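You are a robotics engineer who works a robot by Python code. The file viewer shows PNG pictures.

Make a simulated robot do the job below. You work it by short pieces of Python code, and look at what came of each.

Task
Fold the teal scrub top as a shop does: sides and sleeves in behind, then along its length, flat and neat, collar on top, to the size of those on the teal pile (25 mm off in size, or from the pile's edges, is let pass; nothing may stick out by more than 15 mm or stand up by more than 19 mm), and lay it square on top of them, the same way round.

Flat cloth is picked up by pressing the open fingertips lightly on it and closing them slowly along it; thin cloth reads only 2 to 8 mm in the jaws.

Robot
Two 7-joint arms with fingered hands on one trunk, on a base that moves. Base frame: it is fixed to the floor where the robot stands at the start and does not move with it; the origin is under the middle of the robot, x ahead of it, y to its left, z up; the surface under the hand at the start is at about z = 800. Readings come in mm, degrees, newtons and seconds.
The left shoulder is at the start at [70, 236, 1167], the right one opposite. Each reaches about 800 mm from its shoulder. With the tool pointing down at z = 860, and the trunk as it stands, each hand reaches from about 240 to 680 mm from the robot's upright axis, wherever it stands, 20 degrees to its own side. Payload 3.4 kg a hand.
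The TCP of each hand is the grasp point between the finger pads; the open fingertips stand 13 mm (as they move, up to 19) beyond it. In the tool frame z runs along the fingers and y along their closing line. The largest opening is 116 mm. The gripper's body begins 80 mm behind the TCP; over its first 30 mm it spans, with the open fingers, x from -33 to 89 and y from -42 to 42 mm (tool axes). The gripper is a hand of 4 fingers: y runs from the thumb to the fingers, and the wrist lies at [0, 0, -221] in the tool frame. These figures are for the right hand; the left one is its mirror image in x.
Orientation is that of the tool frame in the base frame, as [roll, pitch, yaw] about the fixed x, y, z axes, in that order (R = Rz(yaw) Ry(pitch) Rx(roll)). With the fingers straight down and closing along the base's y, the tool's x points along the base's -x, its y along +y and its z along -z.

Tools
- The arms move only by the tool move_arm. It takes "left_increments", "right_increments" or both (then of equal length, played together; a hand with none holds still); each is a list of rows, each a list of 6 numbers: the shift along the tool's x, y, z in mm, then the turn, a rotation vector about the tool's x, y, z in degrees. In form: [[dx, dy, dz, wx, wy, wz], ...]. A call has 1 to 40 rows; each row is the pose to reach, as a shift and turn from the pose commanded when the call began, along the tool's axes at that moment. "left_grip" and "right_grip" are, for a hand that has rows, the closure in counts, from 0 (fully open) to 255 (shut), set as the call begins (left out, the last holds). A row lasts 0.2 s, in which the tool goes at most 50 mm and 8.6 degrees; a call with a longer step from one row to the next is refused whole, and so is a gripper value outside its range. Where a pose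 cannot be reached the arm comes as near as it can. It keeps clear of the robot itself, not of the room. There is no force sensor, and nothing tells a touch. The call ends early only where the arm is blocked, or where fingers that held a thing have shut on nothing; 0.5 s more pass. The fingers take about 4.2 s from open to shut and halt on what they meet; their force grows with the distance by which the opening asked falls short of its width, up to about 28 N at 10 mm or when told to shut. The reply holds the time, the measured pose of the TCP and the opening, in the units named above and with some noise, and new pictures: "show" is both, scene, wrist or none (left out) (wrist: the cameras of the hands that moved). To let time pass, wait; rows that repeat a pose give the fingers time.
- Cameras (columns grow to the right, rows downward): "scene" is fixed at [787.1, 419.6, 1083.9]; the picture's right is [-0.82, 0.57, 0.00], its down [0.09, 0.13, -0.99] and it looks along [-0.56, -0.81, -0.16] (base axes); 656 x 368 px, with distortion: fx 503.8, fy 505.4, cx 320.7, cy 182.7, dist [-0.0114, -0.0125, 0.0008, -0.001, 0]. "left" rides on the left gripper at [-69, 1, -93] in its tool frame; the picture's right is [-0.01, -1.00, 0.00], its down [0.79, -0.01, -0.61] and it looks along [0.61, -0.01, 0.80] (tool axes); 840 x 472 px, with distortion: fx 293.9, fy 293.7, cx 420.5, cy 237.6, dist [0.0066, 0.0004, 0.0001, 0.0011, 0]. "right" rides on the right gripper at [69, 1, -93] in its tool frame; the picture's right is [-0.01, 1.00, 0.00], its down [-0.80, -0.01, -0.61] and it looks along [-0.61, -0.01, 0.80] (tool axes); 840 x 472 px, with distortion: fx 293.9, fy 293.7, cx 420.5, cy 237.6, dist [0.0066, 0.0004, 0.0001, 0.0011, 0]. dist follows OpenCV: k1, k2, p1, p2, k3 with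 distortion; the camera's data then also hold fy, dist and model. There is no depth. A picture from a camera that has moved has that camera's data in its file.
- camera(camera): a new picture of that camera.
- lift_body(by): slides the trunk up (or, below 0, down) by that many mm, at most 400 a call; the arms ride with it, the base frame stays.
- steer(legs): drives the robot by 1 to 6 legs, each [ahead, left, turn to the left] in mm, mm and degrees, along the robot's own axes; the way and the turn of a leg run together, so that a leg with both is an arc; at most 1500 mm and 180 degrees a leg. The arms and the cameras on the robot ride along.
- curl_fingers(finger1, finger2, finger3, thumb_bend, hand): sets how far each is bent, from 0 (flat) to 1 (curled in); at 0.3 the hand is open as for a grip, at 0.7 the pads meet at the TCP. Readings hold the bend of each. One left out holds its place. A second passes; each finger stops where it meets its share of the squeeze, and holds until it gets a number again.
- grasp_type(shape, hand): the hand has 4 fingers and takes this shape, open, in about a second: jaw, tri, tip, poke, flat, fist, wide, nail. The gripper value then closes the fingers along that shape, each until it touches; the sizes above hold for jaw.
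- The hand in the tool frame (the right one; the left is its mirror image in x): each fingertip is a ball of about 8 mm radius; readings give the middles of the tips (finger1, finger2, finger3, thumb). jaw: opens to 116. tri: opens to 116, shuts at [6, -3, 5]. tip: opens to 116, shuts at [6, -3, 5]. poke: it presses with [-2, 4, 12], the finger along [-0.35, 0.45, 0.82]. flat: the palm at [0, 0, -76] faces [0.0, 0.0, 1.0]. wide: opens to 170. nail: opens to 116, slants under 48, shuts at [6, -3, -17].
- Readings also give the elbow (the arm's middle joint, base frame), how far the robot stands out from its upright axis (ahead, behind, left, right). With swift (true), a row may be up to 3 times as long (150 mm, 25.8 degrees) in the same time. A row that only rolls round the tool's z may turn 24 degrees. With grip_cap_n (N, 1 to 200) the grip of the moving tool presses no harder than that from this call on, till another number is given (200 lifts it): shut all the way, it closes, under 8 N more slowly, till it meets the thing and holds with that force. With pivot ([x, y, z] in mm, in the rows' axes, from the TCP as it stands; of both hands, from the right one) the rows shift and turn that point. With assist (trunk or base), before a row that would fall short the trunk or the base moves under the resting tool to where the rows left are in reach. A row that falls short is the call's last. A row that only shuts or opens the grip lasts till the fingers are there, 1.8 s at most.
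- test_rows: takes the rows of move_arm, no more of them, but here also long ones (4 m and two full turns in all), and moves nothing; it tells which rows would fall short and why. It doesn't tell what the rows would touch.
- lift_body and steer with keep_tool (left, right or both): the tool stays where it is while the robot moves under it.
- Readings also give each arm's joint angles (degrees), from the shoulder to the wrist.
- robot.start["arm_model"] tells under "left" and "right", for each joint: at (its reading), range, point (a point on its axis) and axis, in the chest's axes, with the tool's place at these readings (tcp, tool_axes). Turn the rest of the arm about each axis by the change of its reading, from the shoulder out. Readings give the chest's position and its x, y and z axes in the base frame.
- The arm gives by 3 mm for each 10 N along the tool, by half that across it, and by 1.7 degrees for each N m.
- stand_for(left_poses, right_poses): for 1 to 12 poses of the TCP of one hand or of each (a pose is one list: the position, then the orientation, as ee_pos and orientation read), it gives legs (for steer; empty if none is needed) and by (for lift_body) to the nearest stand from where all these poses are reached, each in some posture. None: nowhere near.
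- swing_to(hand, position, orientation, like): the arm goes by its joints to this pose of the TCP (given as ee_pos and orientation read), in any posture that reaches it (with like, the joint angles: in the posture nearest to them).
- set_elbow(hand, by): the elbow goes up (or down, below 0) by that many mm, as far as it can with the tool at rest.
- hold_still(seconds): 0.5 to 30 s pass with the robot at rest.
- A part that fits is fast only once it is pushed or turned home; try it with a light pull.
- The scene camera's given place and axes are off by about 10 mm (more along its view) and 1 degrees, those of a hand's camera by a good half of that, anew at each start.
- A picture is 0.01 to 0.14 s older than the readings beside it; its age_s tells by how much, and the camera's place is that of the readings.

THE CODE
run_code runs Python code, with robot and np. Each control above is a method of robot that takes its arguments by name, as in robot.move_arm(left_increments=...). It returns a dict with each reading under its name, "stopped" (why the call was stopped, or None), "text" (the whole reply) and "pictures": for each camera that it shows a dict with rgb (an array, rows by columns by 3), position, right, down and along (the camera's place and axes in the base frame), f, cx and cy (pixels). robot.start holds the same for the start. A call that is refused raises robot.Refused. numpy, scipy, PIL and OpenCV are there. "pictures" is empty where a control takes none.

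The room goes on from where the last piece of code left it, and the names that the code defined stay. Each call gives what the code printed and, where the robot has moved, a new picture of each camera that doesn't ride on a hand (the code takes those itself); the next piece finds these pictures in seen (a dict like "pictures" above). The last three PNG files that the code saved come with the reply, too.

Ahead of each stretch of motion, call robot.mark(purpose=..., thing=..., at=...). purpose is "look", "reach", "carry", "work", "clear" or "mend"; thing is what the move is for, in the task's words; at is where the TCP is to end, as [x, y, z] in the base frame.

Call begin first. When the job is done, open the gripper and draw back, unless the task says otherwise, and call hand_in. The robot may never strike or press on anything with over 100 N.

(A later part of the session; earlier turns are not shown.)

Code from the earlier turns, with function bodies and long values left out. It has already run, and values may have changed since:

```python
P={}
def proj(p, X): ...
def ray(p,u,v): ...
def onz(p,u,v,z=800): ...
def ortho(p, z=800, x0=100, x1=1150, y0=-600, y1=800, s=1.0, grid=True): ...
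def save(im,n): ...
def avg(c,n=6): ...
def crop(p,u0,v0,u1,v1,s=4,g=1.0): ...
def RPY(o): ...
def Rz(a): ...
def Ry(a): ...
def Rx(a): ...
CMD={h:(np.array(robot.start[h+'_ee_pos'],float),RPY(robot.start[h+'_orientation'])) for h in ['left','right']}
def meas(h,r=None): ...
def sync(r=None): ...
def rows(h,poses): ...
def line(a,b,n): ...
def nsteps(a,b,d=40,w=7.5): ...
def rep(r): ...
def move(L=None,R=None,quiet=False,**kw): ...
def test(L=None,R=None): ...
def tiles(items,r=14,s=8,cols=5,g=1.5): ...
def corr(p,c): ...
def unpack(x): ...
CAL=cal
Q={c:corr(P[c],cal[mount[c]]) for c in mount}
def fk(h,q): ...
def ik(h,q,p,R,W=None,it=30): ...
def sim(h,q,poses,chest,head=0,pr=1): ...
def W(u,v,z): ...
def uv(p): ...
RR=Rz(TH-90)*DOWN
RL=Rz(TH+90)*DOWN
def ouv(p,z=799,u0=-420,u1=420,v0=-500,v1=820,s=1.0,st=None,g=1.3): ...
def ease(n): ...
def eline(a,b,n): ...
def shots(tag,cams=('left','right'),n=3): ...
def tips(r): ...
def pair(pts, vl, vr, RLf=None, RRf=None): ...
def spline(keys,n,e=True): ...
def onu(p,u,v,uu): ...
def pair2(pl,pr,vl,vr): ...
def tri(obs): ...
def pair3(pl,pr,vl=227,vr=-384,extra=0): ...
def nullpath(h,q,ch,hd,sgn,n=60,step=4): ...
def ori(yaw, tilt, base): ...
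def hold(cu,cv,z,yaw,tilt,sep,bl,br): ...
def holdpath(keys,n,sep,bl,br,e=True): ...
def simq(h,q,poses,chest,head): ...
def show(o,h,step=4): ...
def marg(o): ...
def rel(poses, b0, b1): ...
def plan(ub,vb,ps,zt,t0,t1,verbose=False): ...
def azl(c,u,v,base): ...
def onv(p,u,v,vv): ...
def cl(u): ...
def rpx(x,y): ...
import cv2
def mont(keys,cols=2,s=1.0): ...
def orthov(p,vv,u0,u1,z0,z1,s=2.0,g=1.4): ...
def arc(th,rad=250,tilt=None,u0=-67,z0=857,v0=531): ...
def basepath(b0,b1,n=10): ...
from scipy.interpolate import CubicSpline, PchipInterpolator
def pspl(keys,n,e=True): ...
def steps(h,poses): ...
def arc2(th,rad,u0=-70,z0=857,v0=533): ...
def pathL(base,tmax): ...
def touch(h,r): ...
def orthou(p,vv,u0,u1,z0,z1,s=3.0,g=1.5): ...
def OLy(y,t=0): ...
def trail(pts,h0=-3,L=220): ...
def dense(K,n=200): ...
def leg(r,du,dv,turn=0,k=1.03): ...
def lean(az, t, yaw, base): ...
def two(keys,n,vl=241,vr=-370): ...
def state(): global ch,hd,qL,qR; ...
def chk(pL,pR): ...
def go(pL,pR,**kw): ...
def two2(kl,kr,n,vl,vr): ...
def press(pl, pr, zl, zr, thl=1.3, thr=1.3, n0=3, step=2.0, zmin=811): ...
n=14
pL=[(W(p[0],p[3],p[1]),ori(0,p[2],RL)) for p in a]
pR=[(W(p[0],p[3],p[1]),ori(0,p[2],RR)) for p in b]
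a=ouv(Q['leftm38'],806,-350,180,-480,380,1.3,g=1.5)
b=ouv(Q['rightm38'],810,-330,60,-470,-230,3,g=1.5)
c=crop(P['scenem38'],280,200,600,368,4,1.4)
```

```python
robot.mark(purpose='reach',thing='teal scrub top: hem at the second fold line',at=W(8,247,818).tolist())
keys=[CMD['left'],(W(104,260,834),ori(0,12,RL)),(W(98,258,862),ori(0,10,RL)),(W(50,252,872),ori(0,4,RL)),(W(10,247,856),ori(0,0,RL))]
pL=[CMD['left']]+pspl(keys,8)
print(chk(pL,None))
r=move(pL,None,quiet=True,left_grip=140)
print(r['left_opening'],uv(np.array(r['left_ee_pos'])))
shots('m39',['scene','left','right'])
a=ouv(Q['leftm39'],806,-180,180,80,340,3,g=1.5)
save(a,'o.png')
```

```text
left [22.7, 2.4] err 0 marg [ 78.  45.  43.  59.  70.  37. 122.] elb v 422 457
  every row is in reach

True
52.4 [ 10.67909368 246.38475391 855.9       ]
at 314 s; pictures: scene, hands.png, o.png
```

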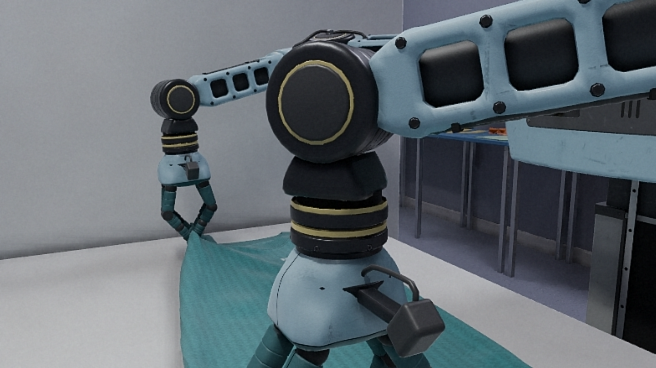

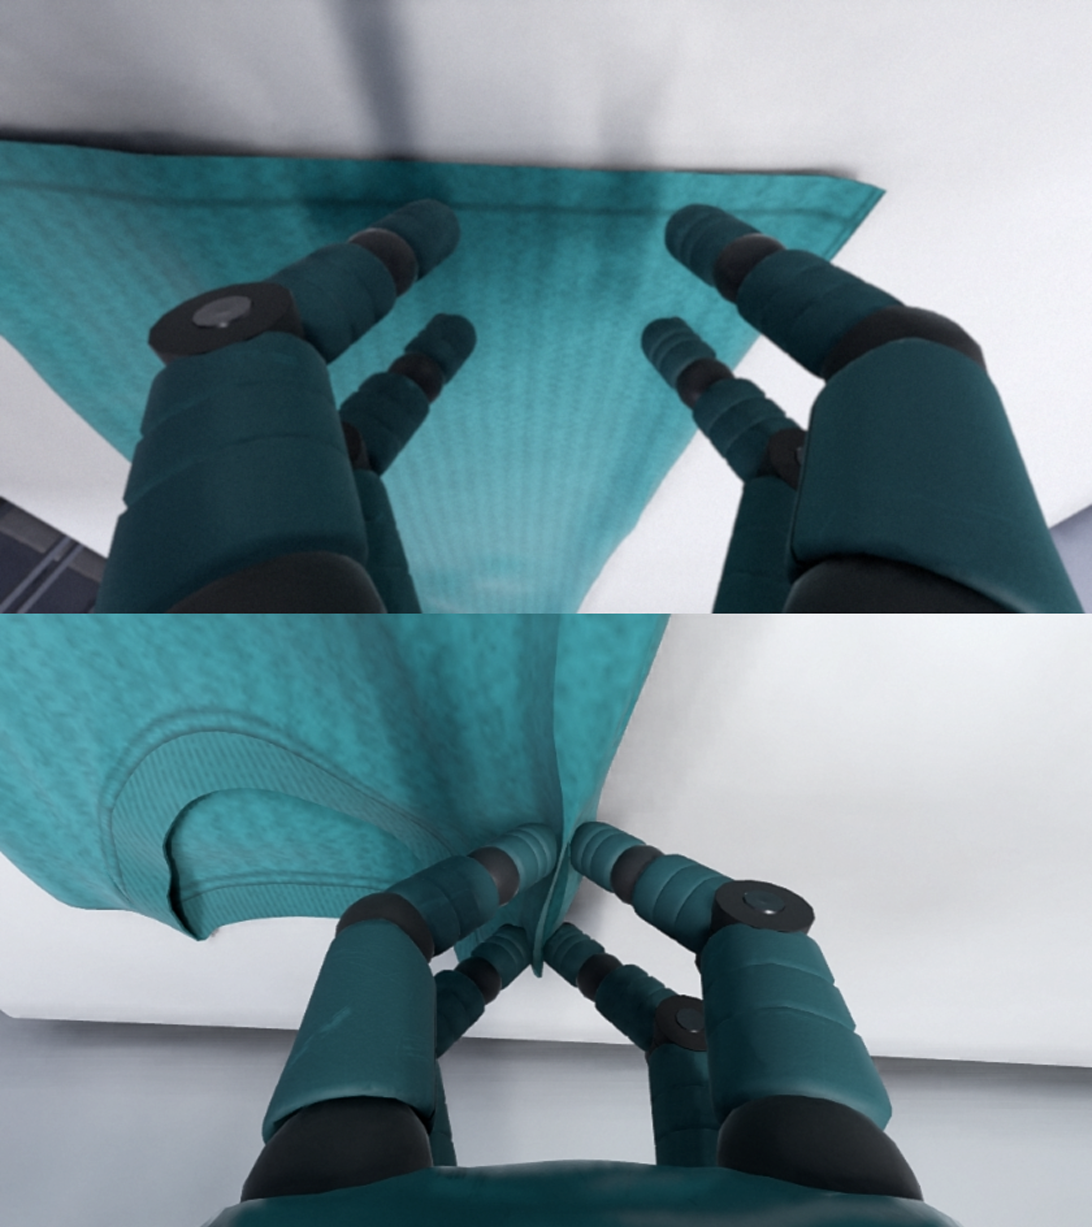

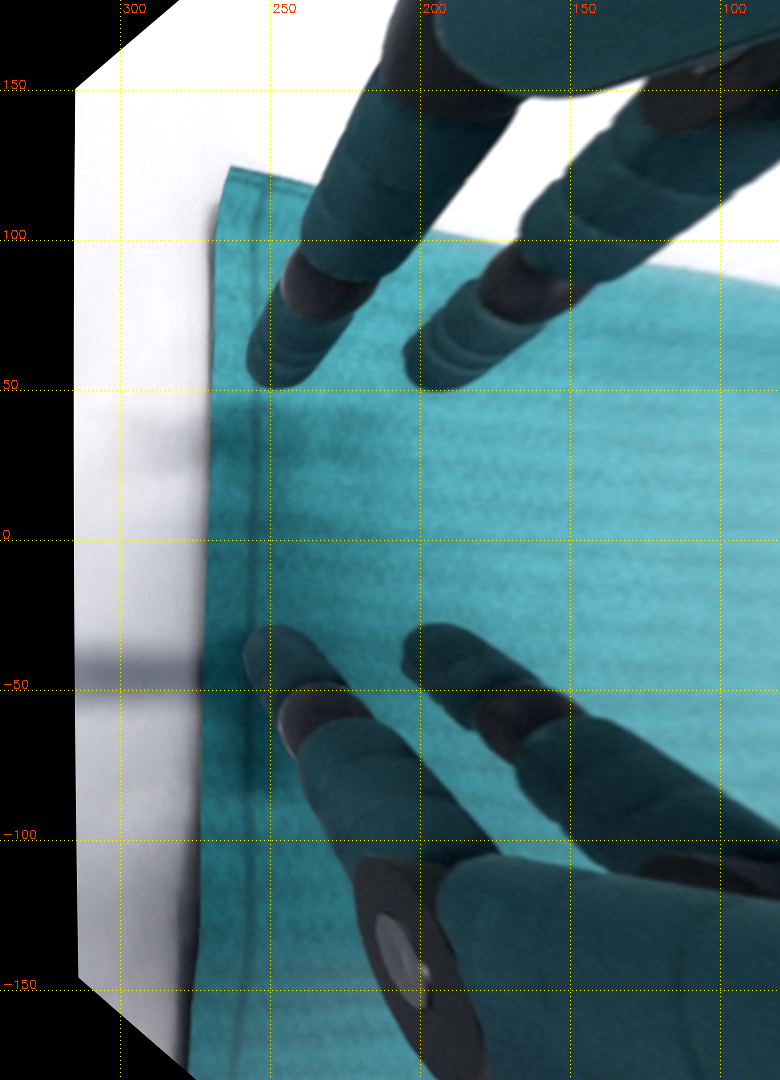

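```python
robot.mark(purpose='reach',thing='teal scrub top: hem at the second fold line',at=W(9,236,816).tolist())
r=press((9,236,ori(0,0,RL)),None,819,0,thl=1.4,n0=4)
r=move([CMD['left']]*2,None,quiet=True,left_grip=255)
print(r['left_opening'],r['left_fingertips'],uv(np.array(r['left_ee_pos'])))
shots('m40',['left'])
```

```text
819 -0.2 0 9
817.0 -0.2 0 9
815.0 0.8 0 9
813.0 2.3 0 9
0.0 [[-19.1, 10.2, 5.6], [19.2, 10.6, 6.0], [18.7, -5.6, 4.8], [-19.0, -7.3, 5.0]] [  9.60033676 234.47650956 816.2       ]
at 320 s; pictures: scene, hands.png
```

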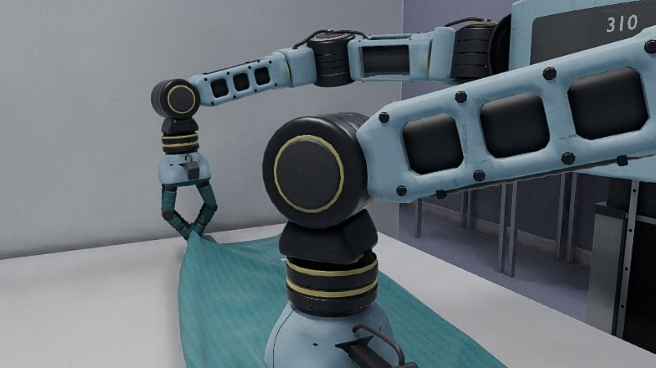

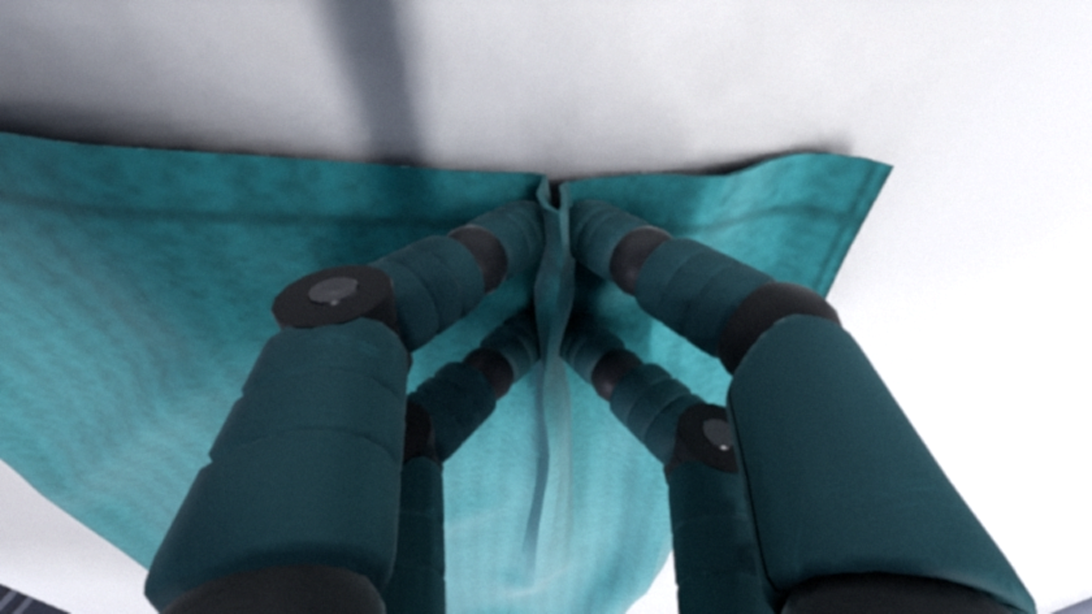

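```python
save(crop(P['leftm40'],360,100,500,220,8,2.2),'o.png')
save(ouv(Q['leftm40'],804,-120,140,180,310,4,g=1.8),'o2.png')
```

```text
at 320 s; pictures: o.png, o2.png
```

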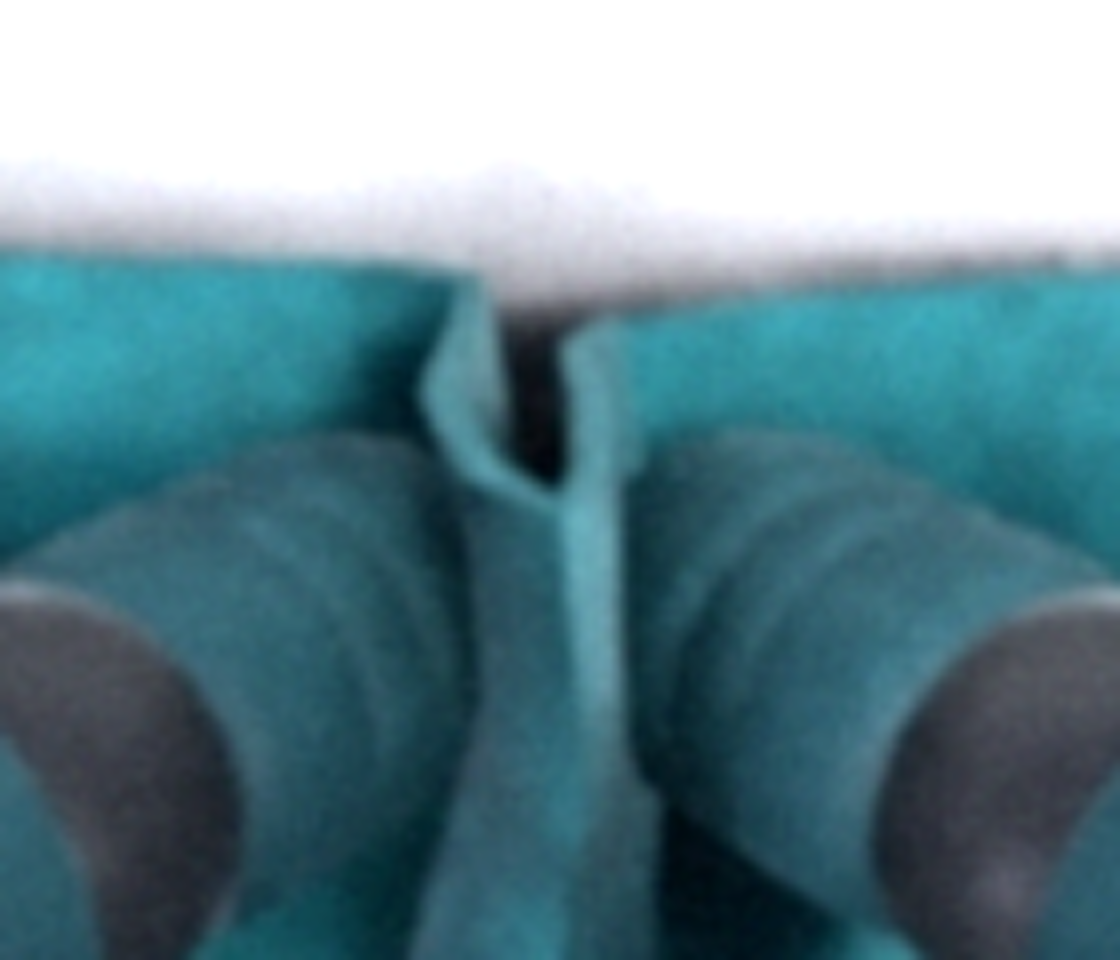

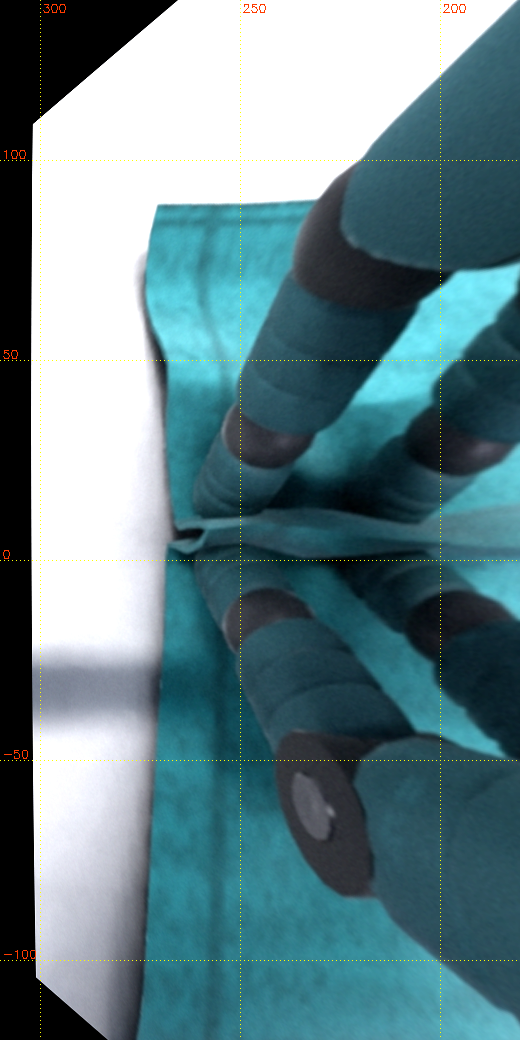

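```python
P['scenem40']=avg('scene',3); Q['scenem40']=corr(P['scenem40'],CAL['scene'])
c=ouv(Q['scenem40'],808,-330,130,-480,260,1.6,g=1.5)
save(c,'o.png')
```

```text
at 320 s; pictures: o.png
```

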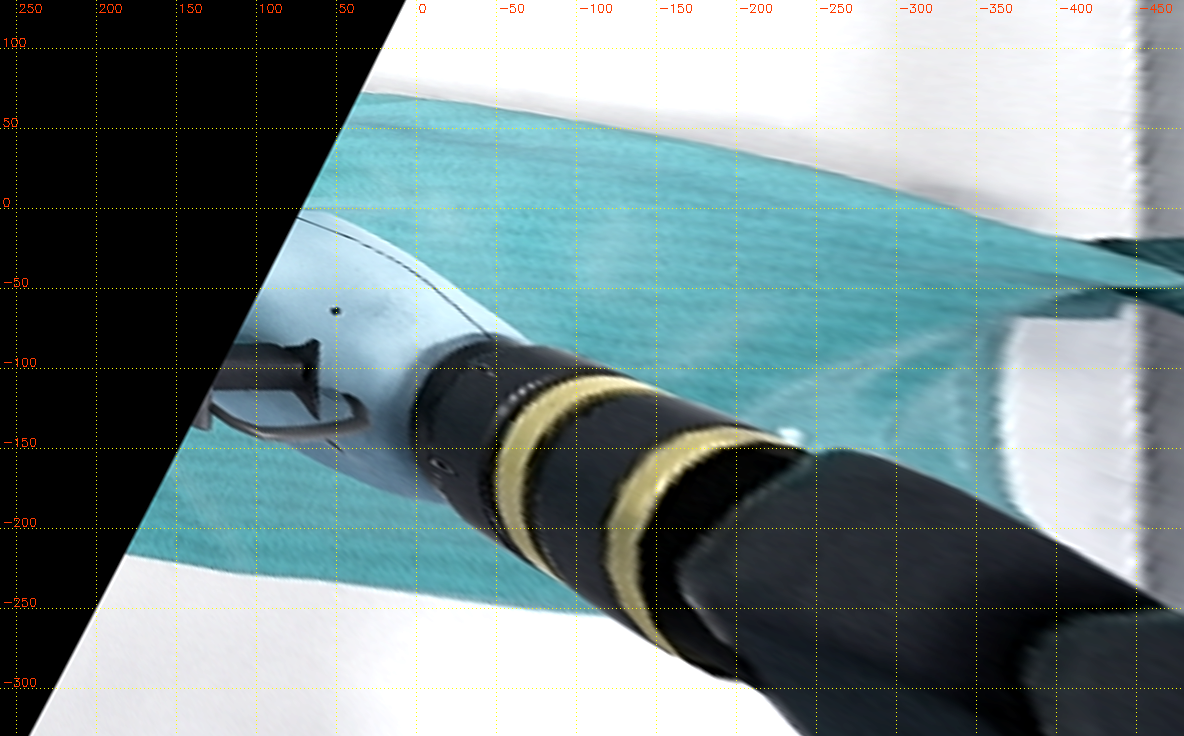

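```python
robot.mark(purpose='work',thing='teal scrub top: lift the second fold line so side and sleeve hang in behind',at=W(-215,257,1060).tolist())
n=14
a=spline([(9,813,0,236),(-12,868,-1,245),(-88,955,-3,254),(-170,1027,-4,257),(-215,1060,-4,257)],n)
b=spline([(-18,852,-4,-349),(-48,892,-4,-349),(-128,970,-4,-349),(-208,1038,-4,-349),(-246,1065,-4,-349)],n)
pL=[(W(p[0],p[3],p[1]),ori(0,p[2],RL)) for p in a]; pR=[(W(p[0],p[3],p[1]),ori(0,p[2],RR)) for p in b]
print([round(float(np.linalg.norm(x[0]-y[0]))) for x,y in zip(pL,pR)])
r=go(pL,pR)
if r:
    shots('m41',['scene','left','right'])
    save(cv2.resize(np.clip(P['scenem41']['rgb']*1.3,0,255).astype(np.uint8),None,fx=2,fy=2,interpolation=cv2.INTER_CUBIC),'sc.png')
    a=ouv(Q['leftm41'],804,-330,80,-480,330,1.4,g=1.5)
    c=ouv(Q['scenem41'],804,-330,80,-480,330,1.4,g=1.5)
    save(np.vstack([a,c]),'o.png')
```

```text
[589, 593, 596, 598, 601, 603, 604, 605, 606, 607, 607, 607, 607, 607]
  left [30.7, 0.5] err 0 marg [55. 51. 44. 16. 75. 15. 93.] elb v 450 544
  right [27.9, 0.0] err 15 marg [ 49.  42.  35.  27.  58.   0. 155.] elb v -401 -357
  every row is in reach

t 323.6 L [-213.7  256.9 1059.6] 0.0 R [-245.  -348.4 1064.8] 2.9 elbows [-283.  545. 1224.] [-509. -394. 1169.]
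at 325 s; pictures: scene, hands.png, sc.png, o.png
```

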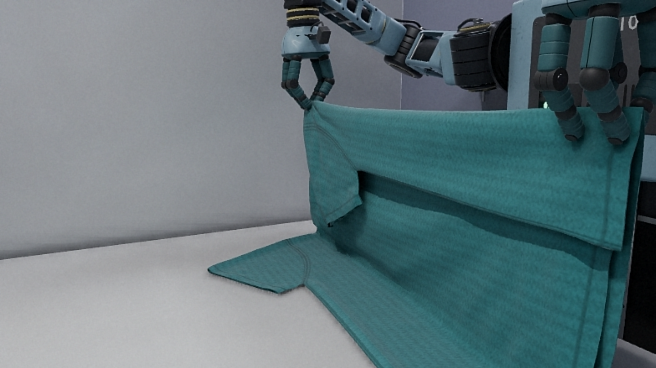

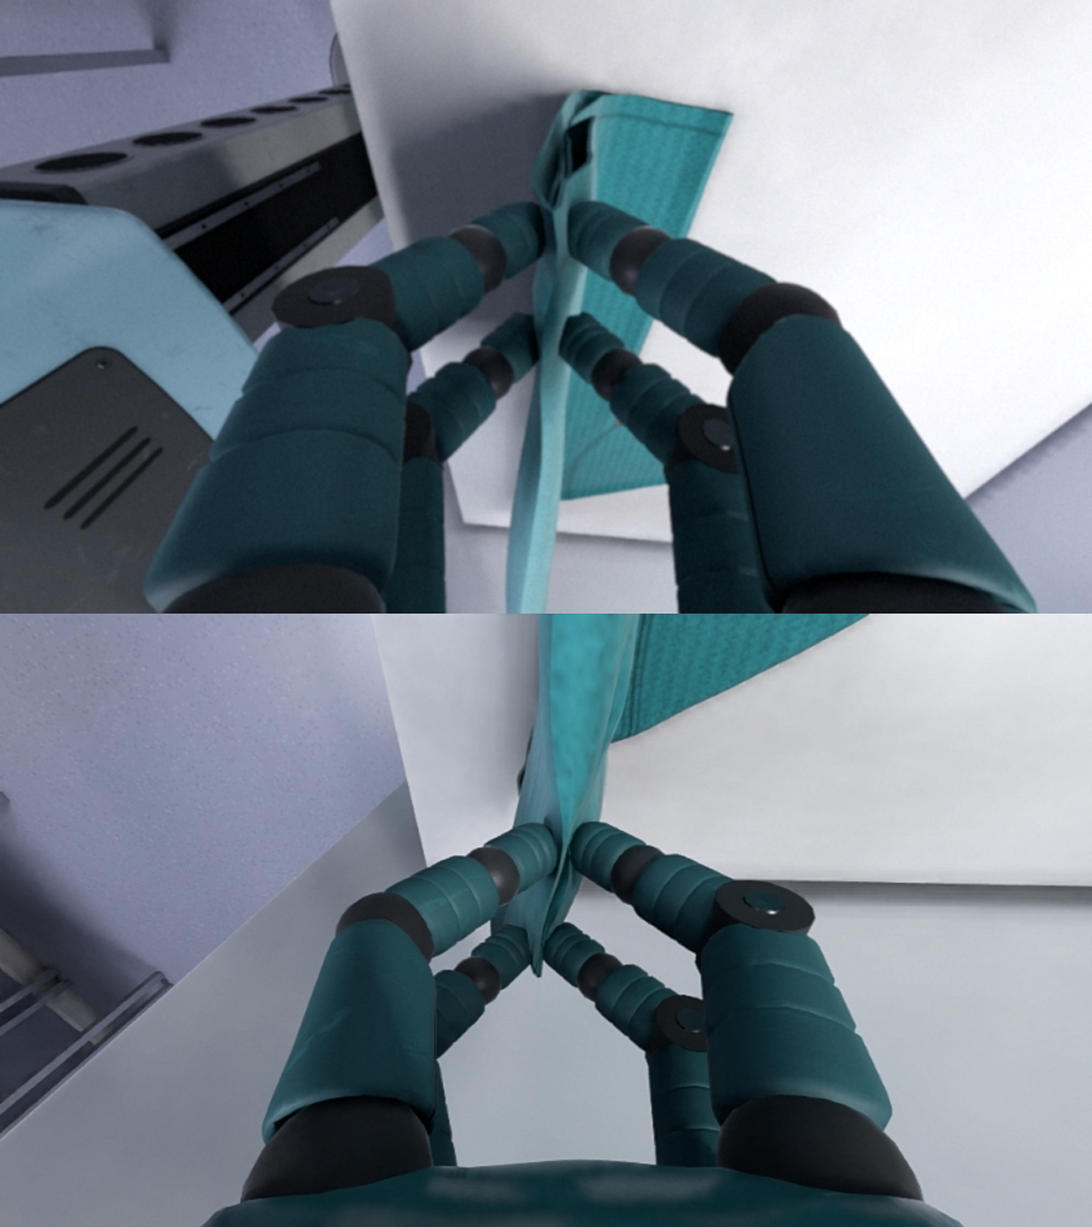

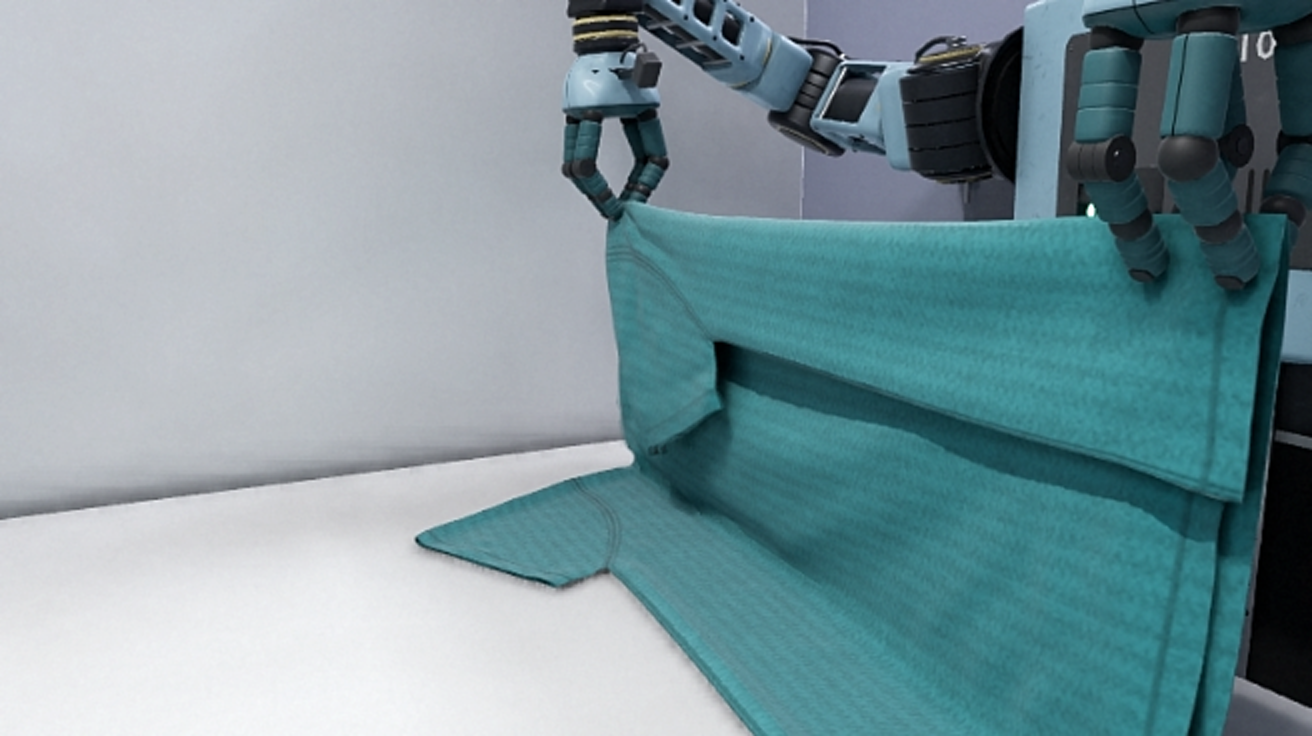

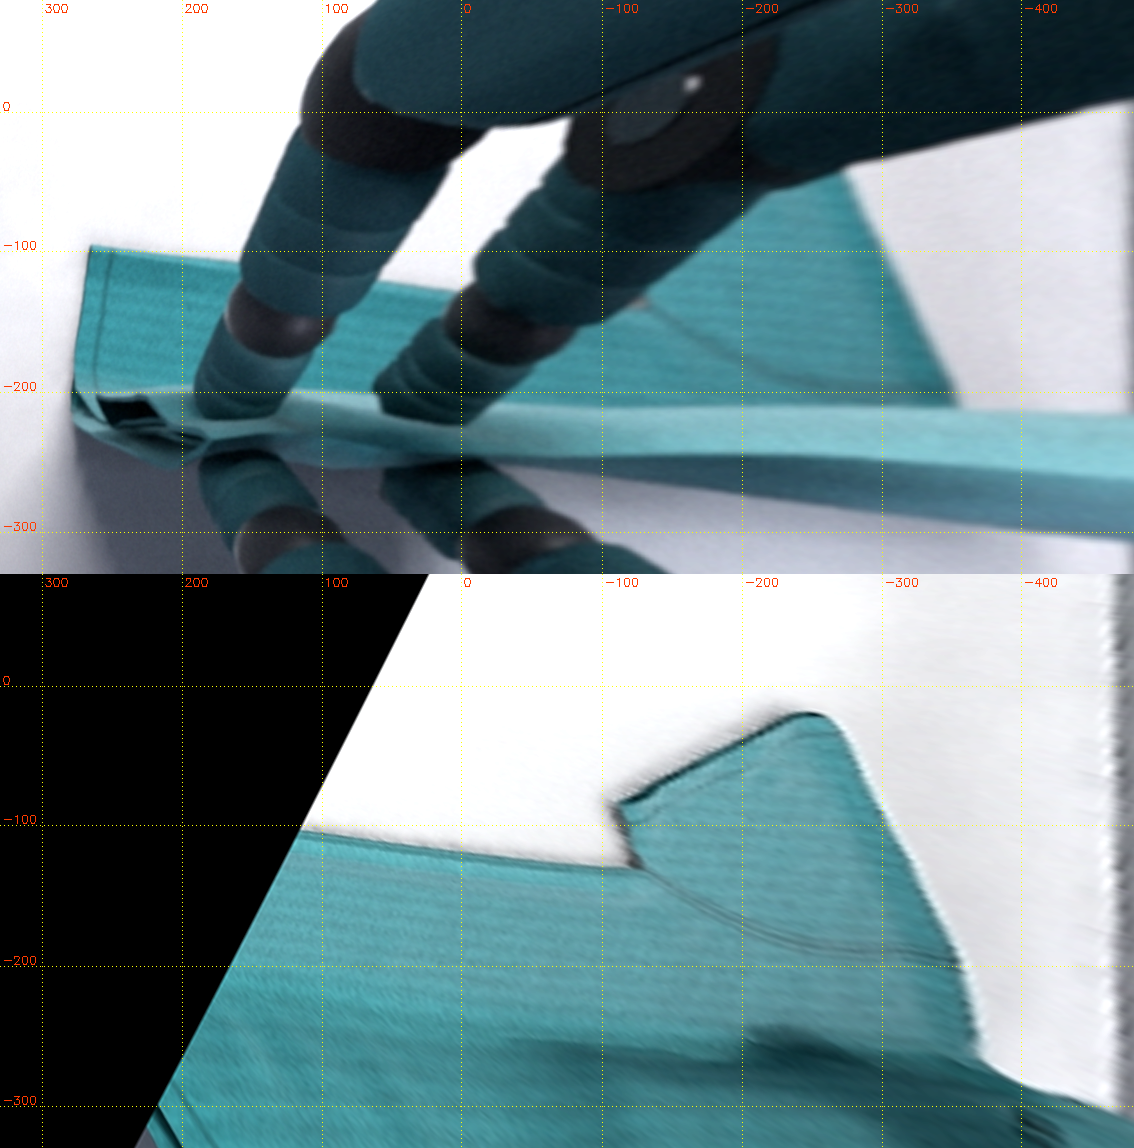

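```python
fL,fR=-208.,-264.
KL=[(-7,250,-4,257,0),(50,243,-4,250,-2),(92,228,-4,245,-4),(125,190,-4,240,-5),(152,148,-4,236,-5.6)]
KR=[(18,255,-4,-349,0),(26,241,-4,-351,-2),(40,226,-4,-352,-4),(78,188,-4,-357,-5),(118,148,-4,-362,-5.6)]
def lay2(KL,KR,n):
    t=np.linspace(0,1,len(KL)); s=np.r_[0,np.cumsum(np.linalg.norm(np.diff(np.array(KL,float)[:,:2],axis=0),axis=1))]; s/=s[-1]
    a=PchipInterpolator(s,np.array(KL,float))(ease(n)); b=PchipInterpolator(s,np.array(KR,float))(ease(n))
    return [(W(fL+p[0],p[3],810+p[1]),ori(p[4],p[2],RL)) for p in a],[(W(fR+p[0],p[3],810+p[1]),ori(p[4],p[2],RR)) for p in b]
pL,pR=lay2(KL,KR,11)
print([round(float(np.linalg.norm(x[0]-y[0]))) for x,y in zip(pL,pR)])
robot.mark(purpose='work',thing='teal scrub top: lay the body over both sides and sleeves',at=W(55,222,822).tolist())
r=go(pL,pR)
if r:
    shots('m42',['scene','left','right'])
    save(cv2.resize(np.clip(P['scenem42']['rgb']*1.3,0,255).astype(np.uint8),None,fx=2,fy=2,interpolation=cv2.INTER_CUBIC),'sc.png')
    a=ouv(Q['leftm42'],806,-330,80,-480,330,1.4,g=1.5)
    c=ouv(Q['rightm42'],806,-330,80,-480,330,1.4,g=1.5)
    save(np.vstack([a,c]),'o.png')
```

```text
[606, 606, 606, 606, 607, 607, 606, 606, 605, 605, 605]
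  left [23.3, 1.1] err 0 marg [55. 58. 50. 19. 86. 15. 95.] elb v 481 540
  right [25.1, 1.1] err 0 marg [ 93.  41.  85.  27.  57.   0. 153.] elb v -400 -394
  every row is in reach

t 327.6 L [-55.4 235.1 957.6] 0.0 R [-145.9 -362.   957.8] 2.9 elbows [-220.  483. 1180.] [-434. -399. 1145.]
at 328 s; pictures: scene, hands.png, sc.png, o.png
```

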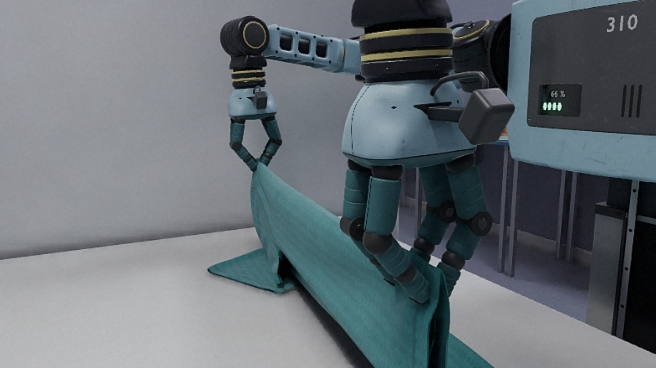

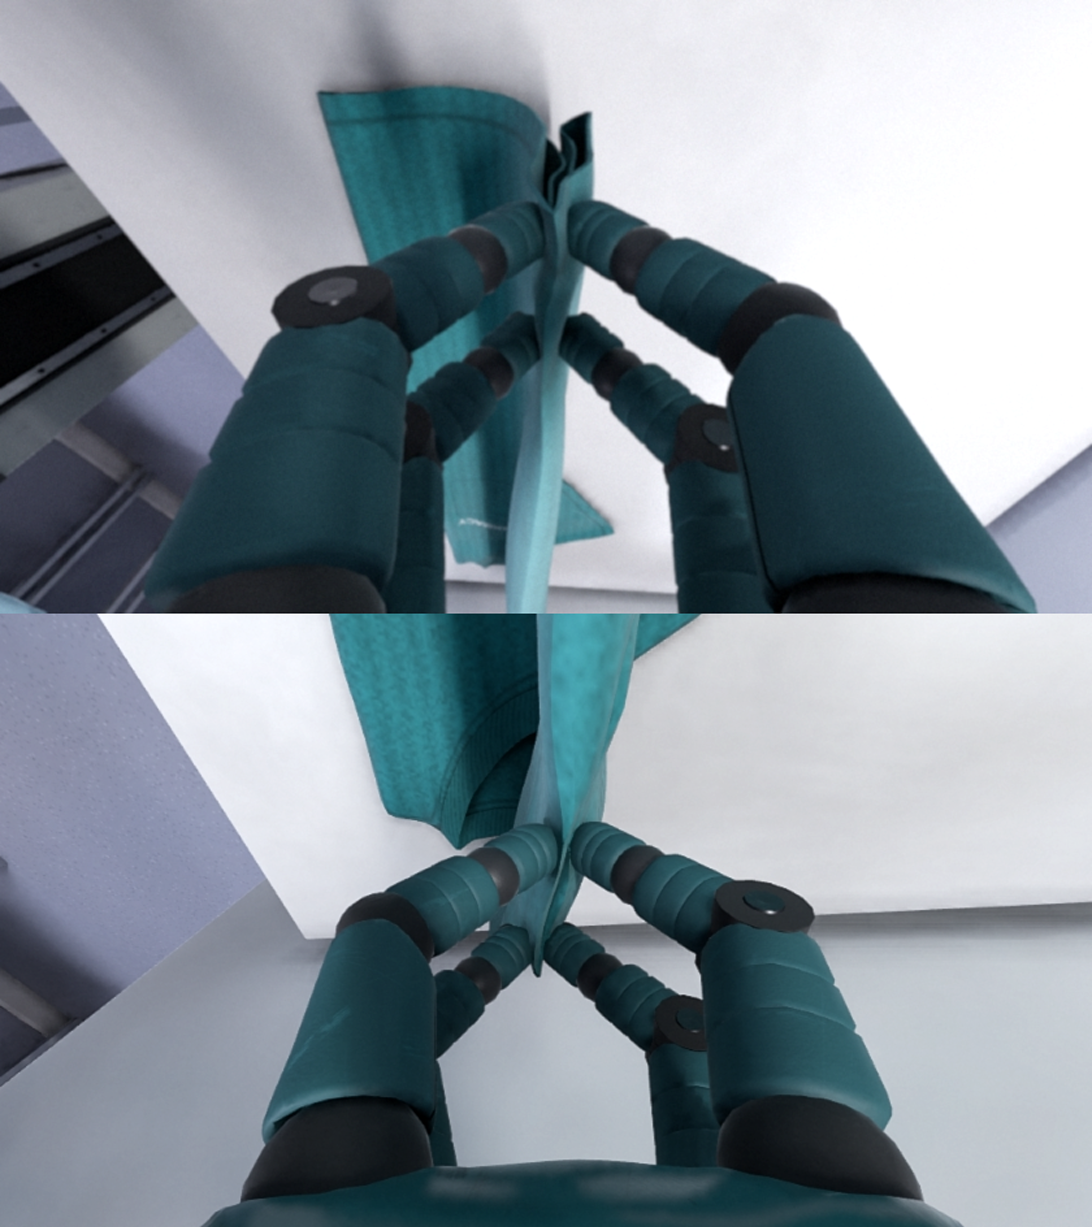

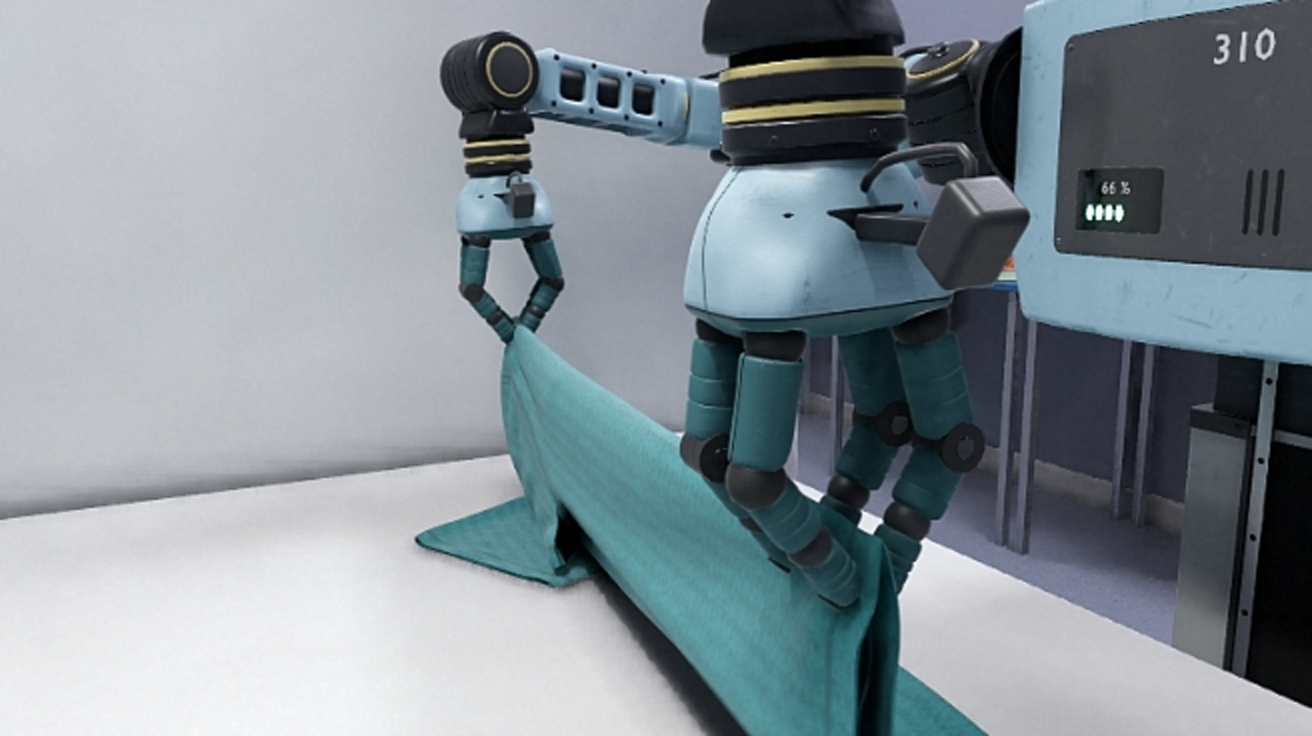

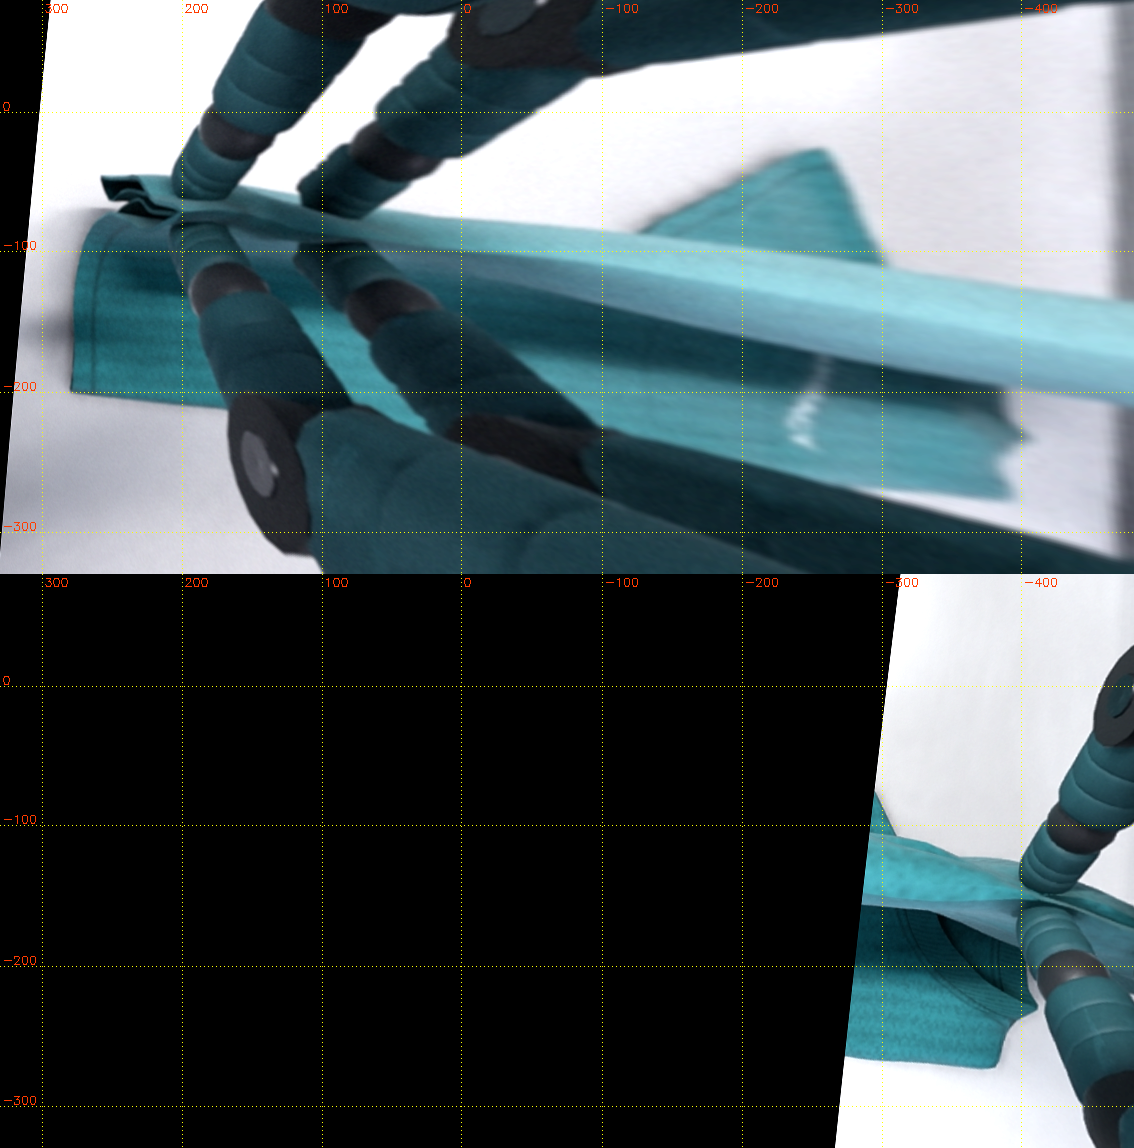

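```python
fL,fR=-204.,-264.
KL=np.array([(148,148,-4,236,-5.6),(159,143,-4,235,-6),(168,130,-4,234,-6),(175,100,-4,233,-6),(220,52,-4,228,-6),(263,13,-4,223,-6)],float)
KR=np.array([(118,148,-4,-362,-5.6),(148,146,-4,-365,-6),(168,135,-4,-367,-6),(175,100,-4,-368,-6),(220,52,-4,-373,-6),(266,13,-4,-378,-6)],float)
s=np.r_[0,np.cumsum(np.linalg.norm(np.diff(KR[:,:2],axis=0),axis=1))]; s/=s[-1]
n=13
a=PchipInterpolator(s,KL)(ease(n)); b=PchipInterpolator(s,KR)(ease(n))
pL=[(W(fL+p[0],p[3],810+p[1]),ori(p[4],p[2],RL)) for p in a]; pR=[(W(fR+p[0],p[3],810+p[1]),ori(p[4],p[2],RR)) for p in b]
print([round(float(np.linalg.norm(x[0]-y[0]))) for x,y in zip(pL,pR)])
r=go(pL,pR)
if r:
    print(touch('left',r),touch('right',r))
    shots('m43',['scene','left','right'])
    save(cv2.resize(np.clip(P['scenem43']['rgb']*1.3,0,255).astype(np.uint8),None,fx=2,fy=2,interpolation=cv2.INTER_CUBIC),'sc.png')
    a=ouv(Q['scenem43'],808,-330,130,-480,330,1.3,g=1.5)
    c=ouv(Q['rightm43'],808,-330,130,-480,330,1.3,g=1.5)
    save(np.vstack([a,c]),'o.png')
```

```text
[604, 604, 604, 604, 604, 604, 604, 604, 604, 604, 604, 604, 604]
  left [21.9, 0.2] err 0 marg [ 70.  34.  46.  45.  80.  24. 119.] elb v 372 479
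  right [21.6, 0.2] err 0 marg [107.  59.  88.  44.  73.  11. 154.] elb v -398 -325
  every row is in reach

t 331.5 L [ 59.5 222.4 823.3] 0.0 R [   2.4 -378.1  822.7] 2.9 elbows [-183.  376. 1107.] [-286. -328. 1066.]
(0.3, [5.6, 6.0, 4.8, 5.0], 0.0) (-0.3, [4.9, 3.2, 2.4, 4.0], 2.9)
at 332 s; pictures: scene, hands.png, sc.png, o.png
```

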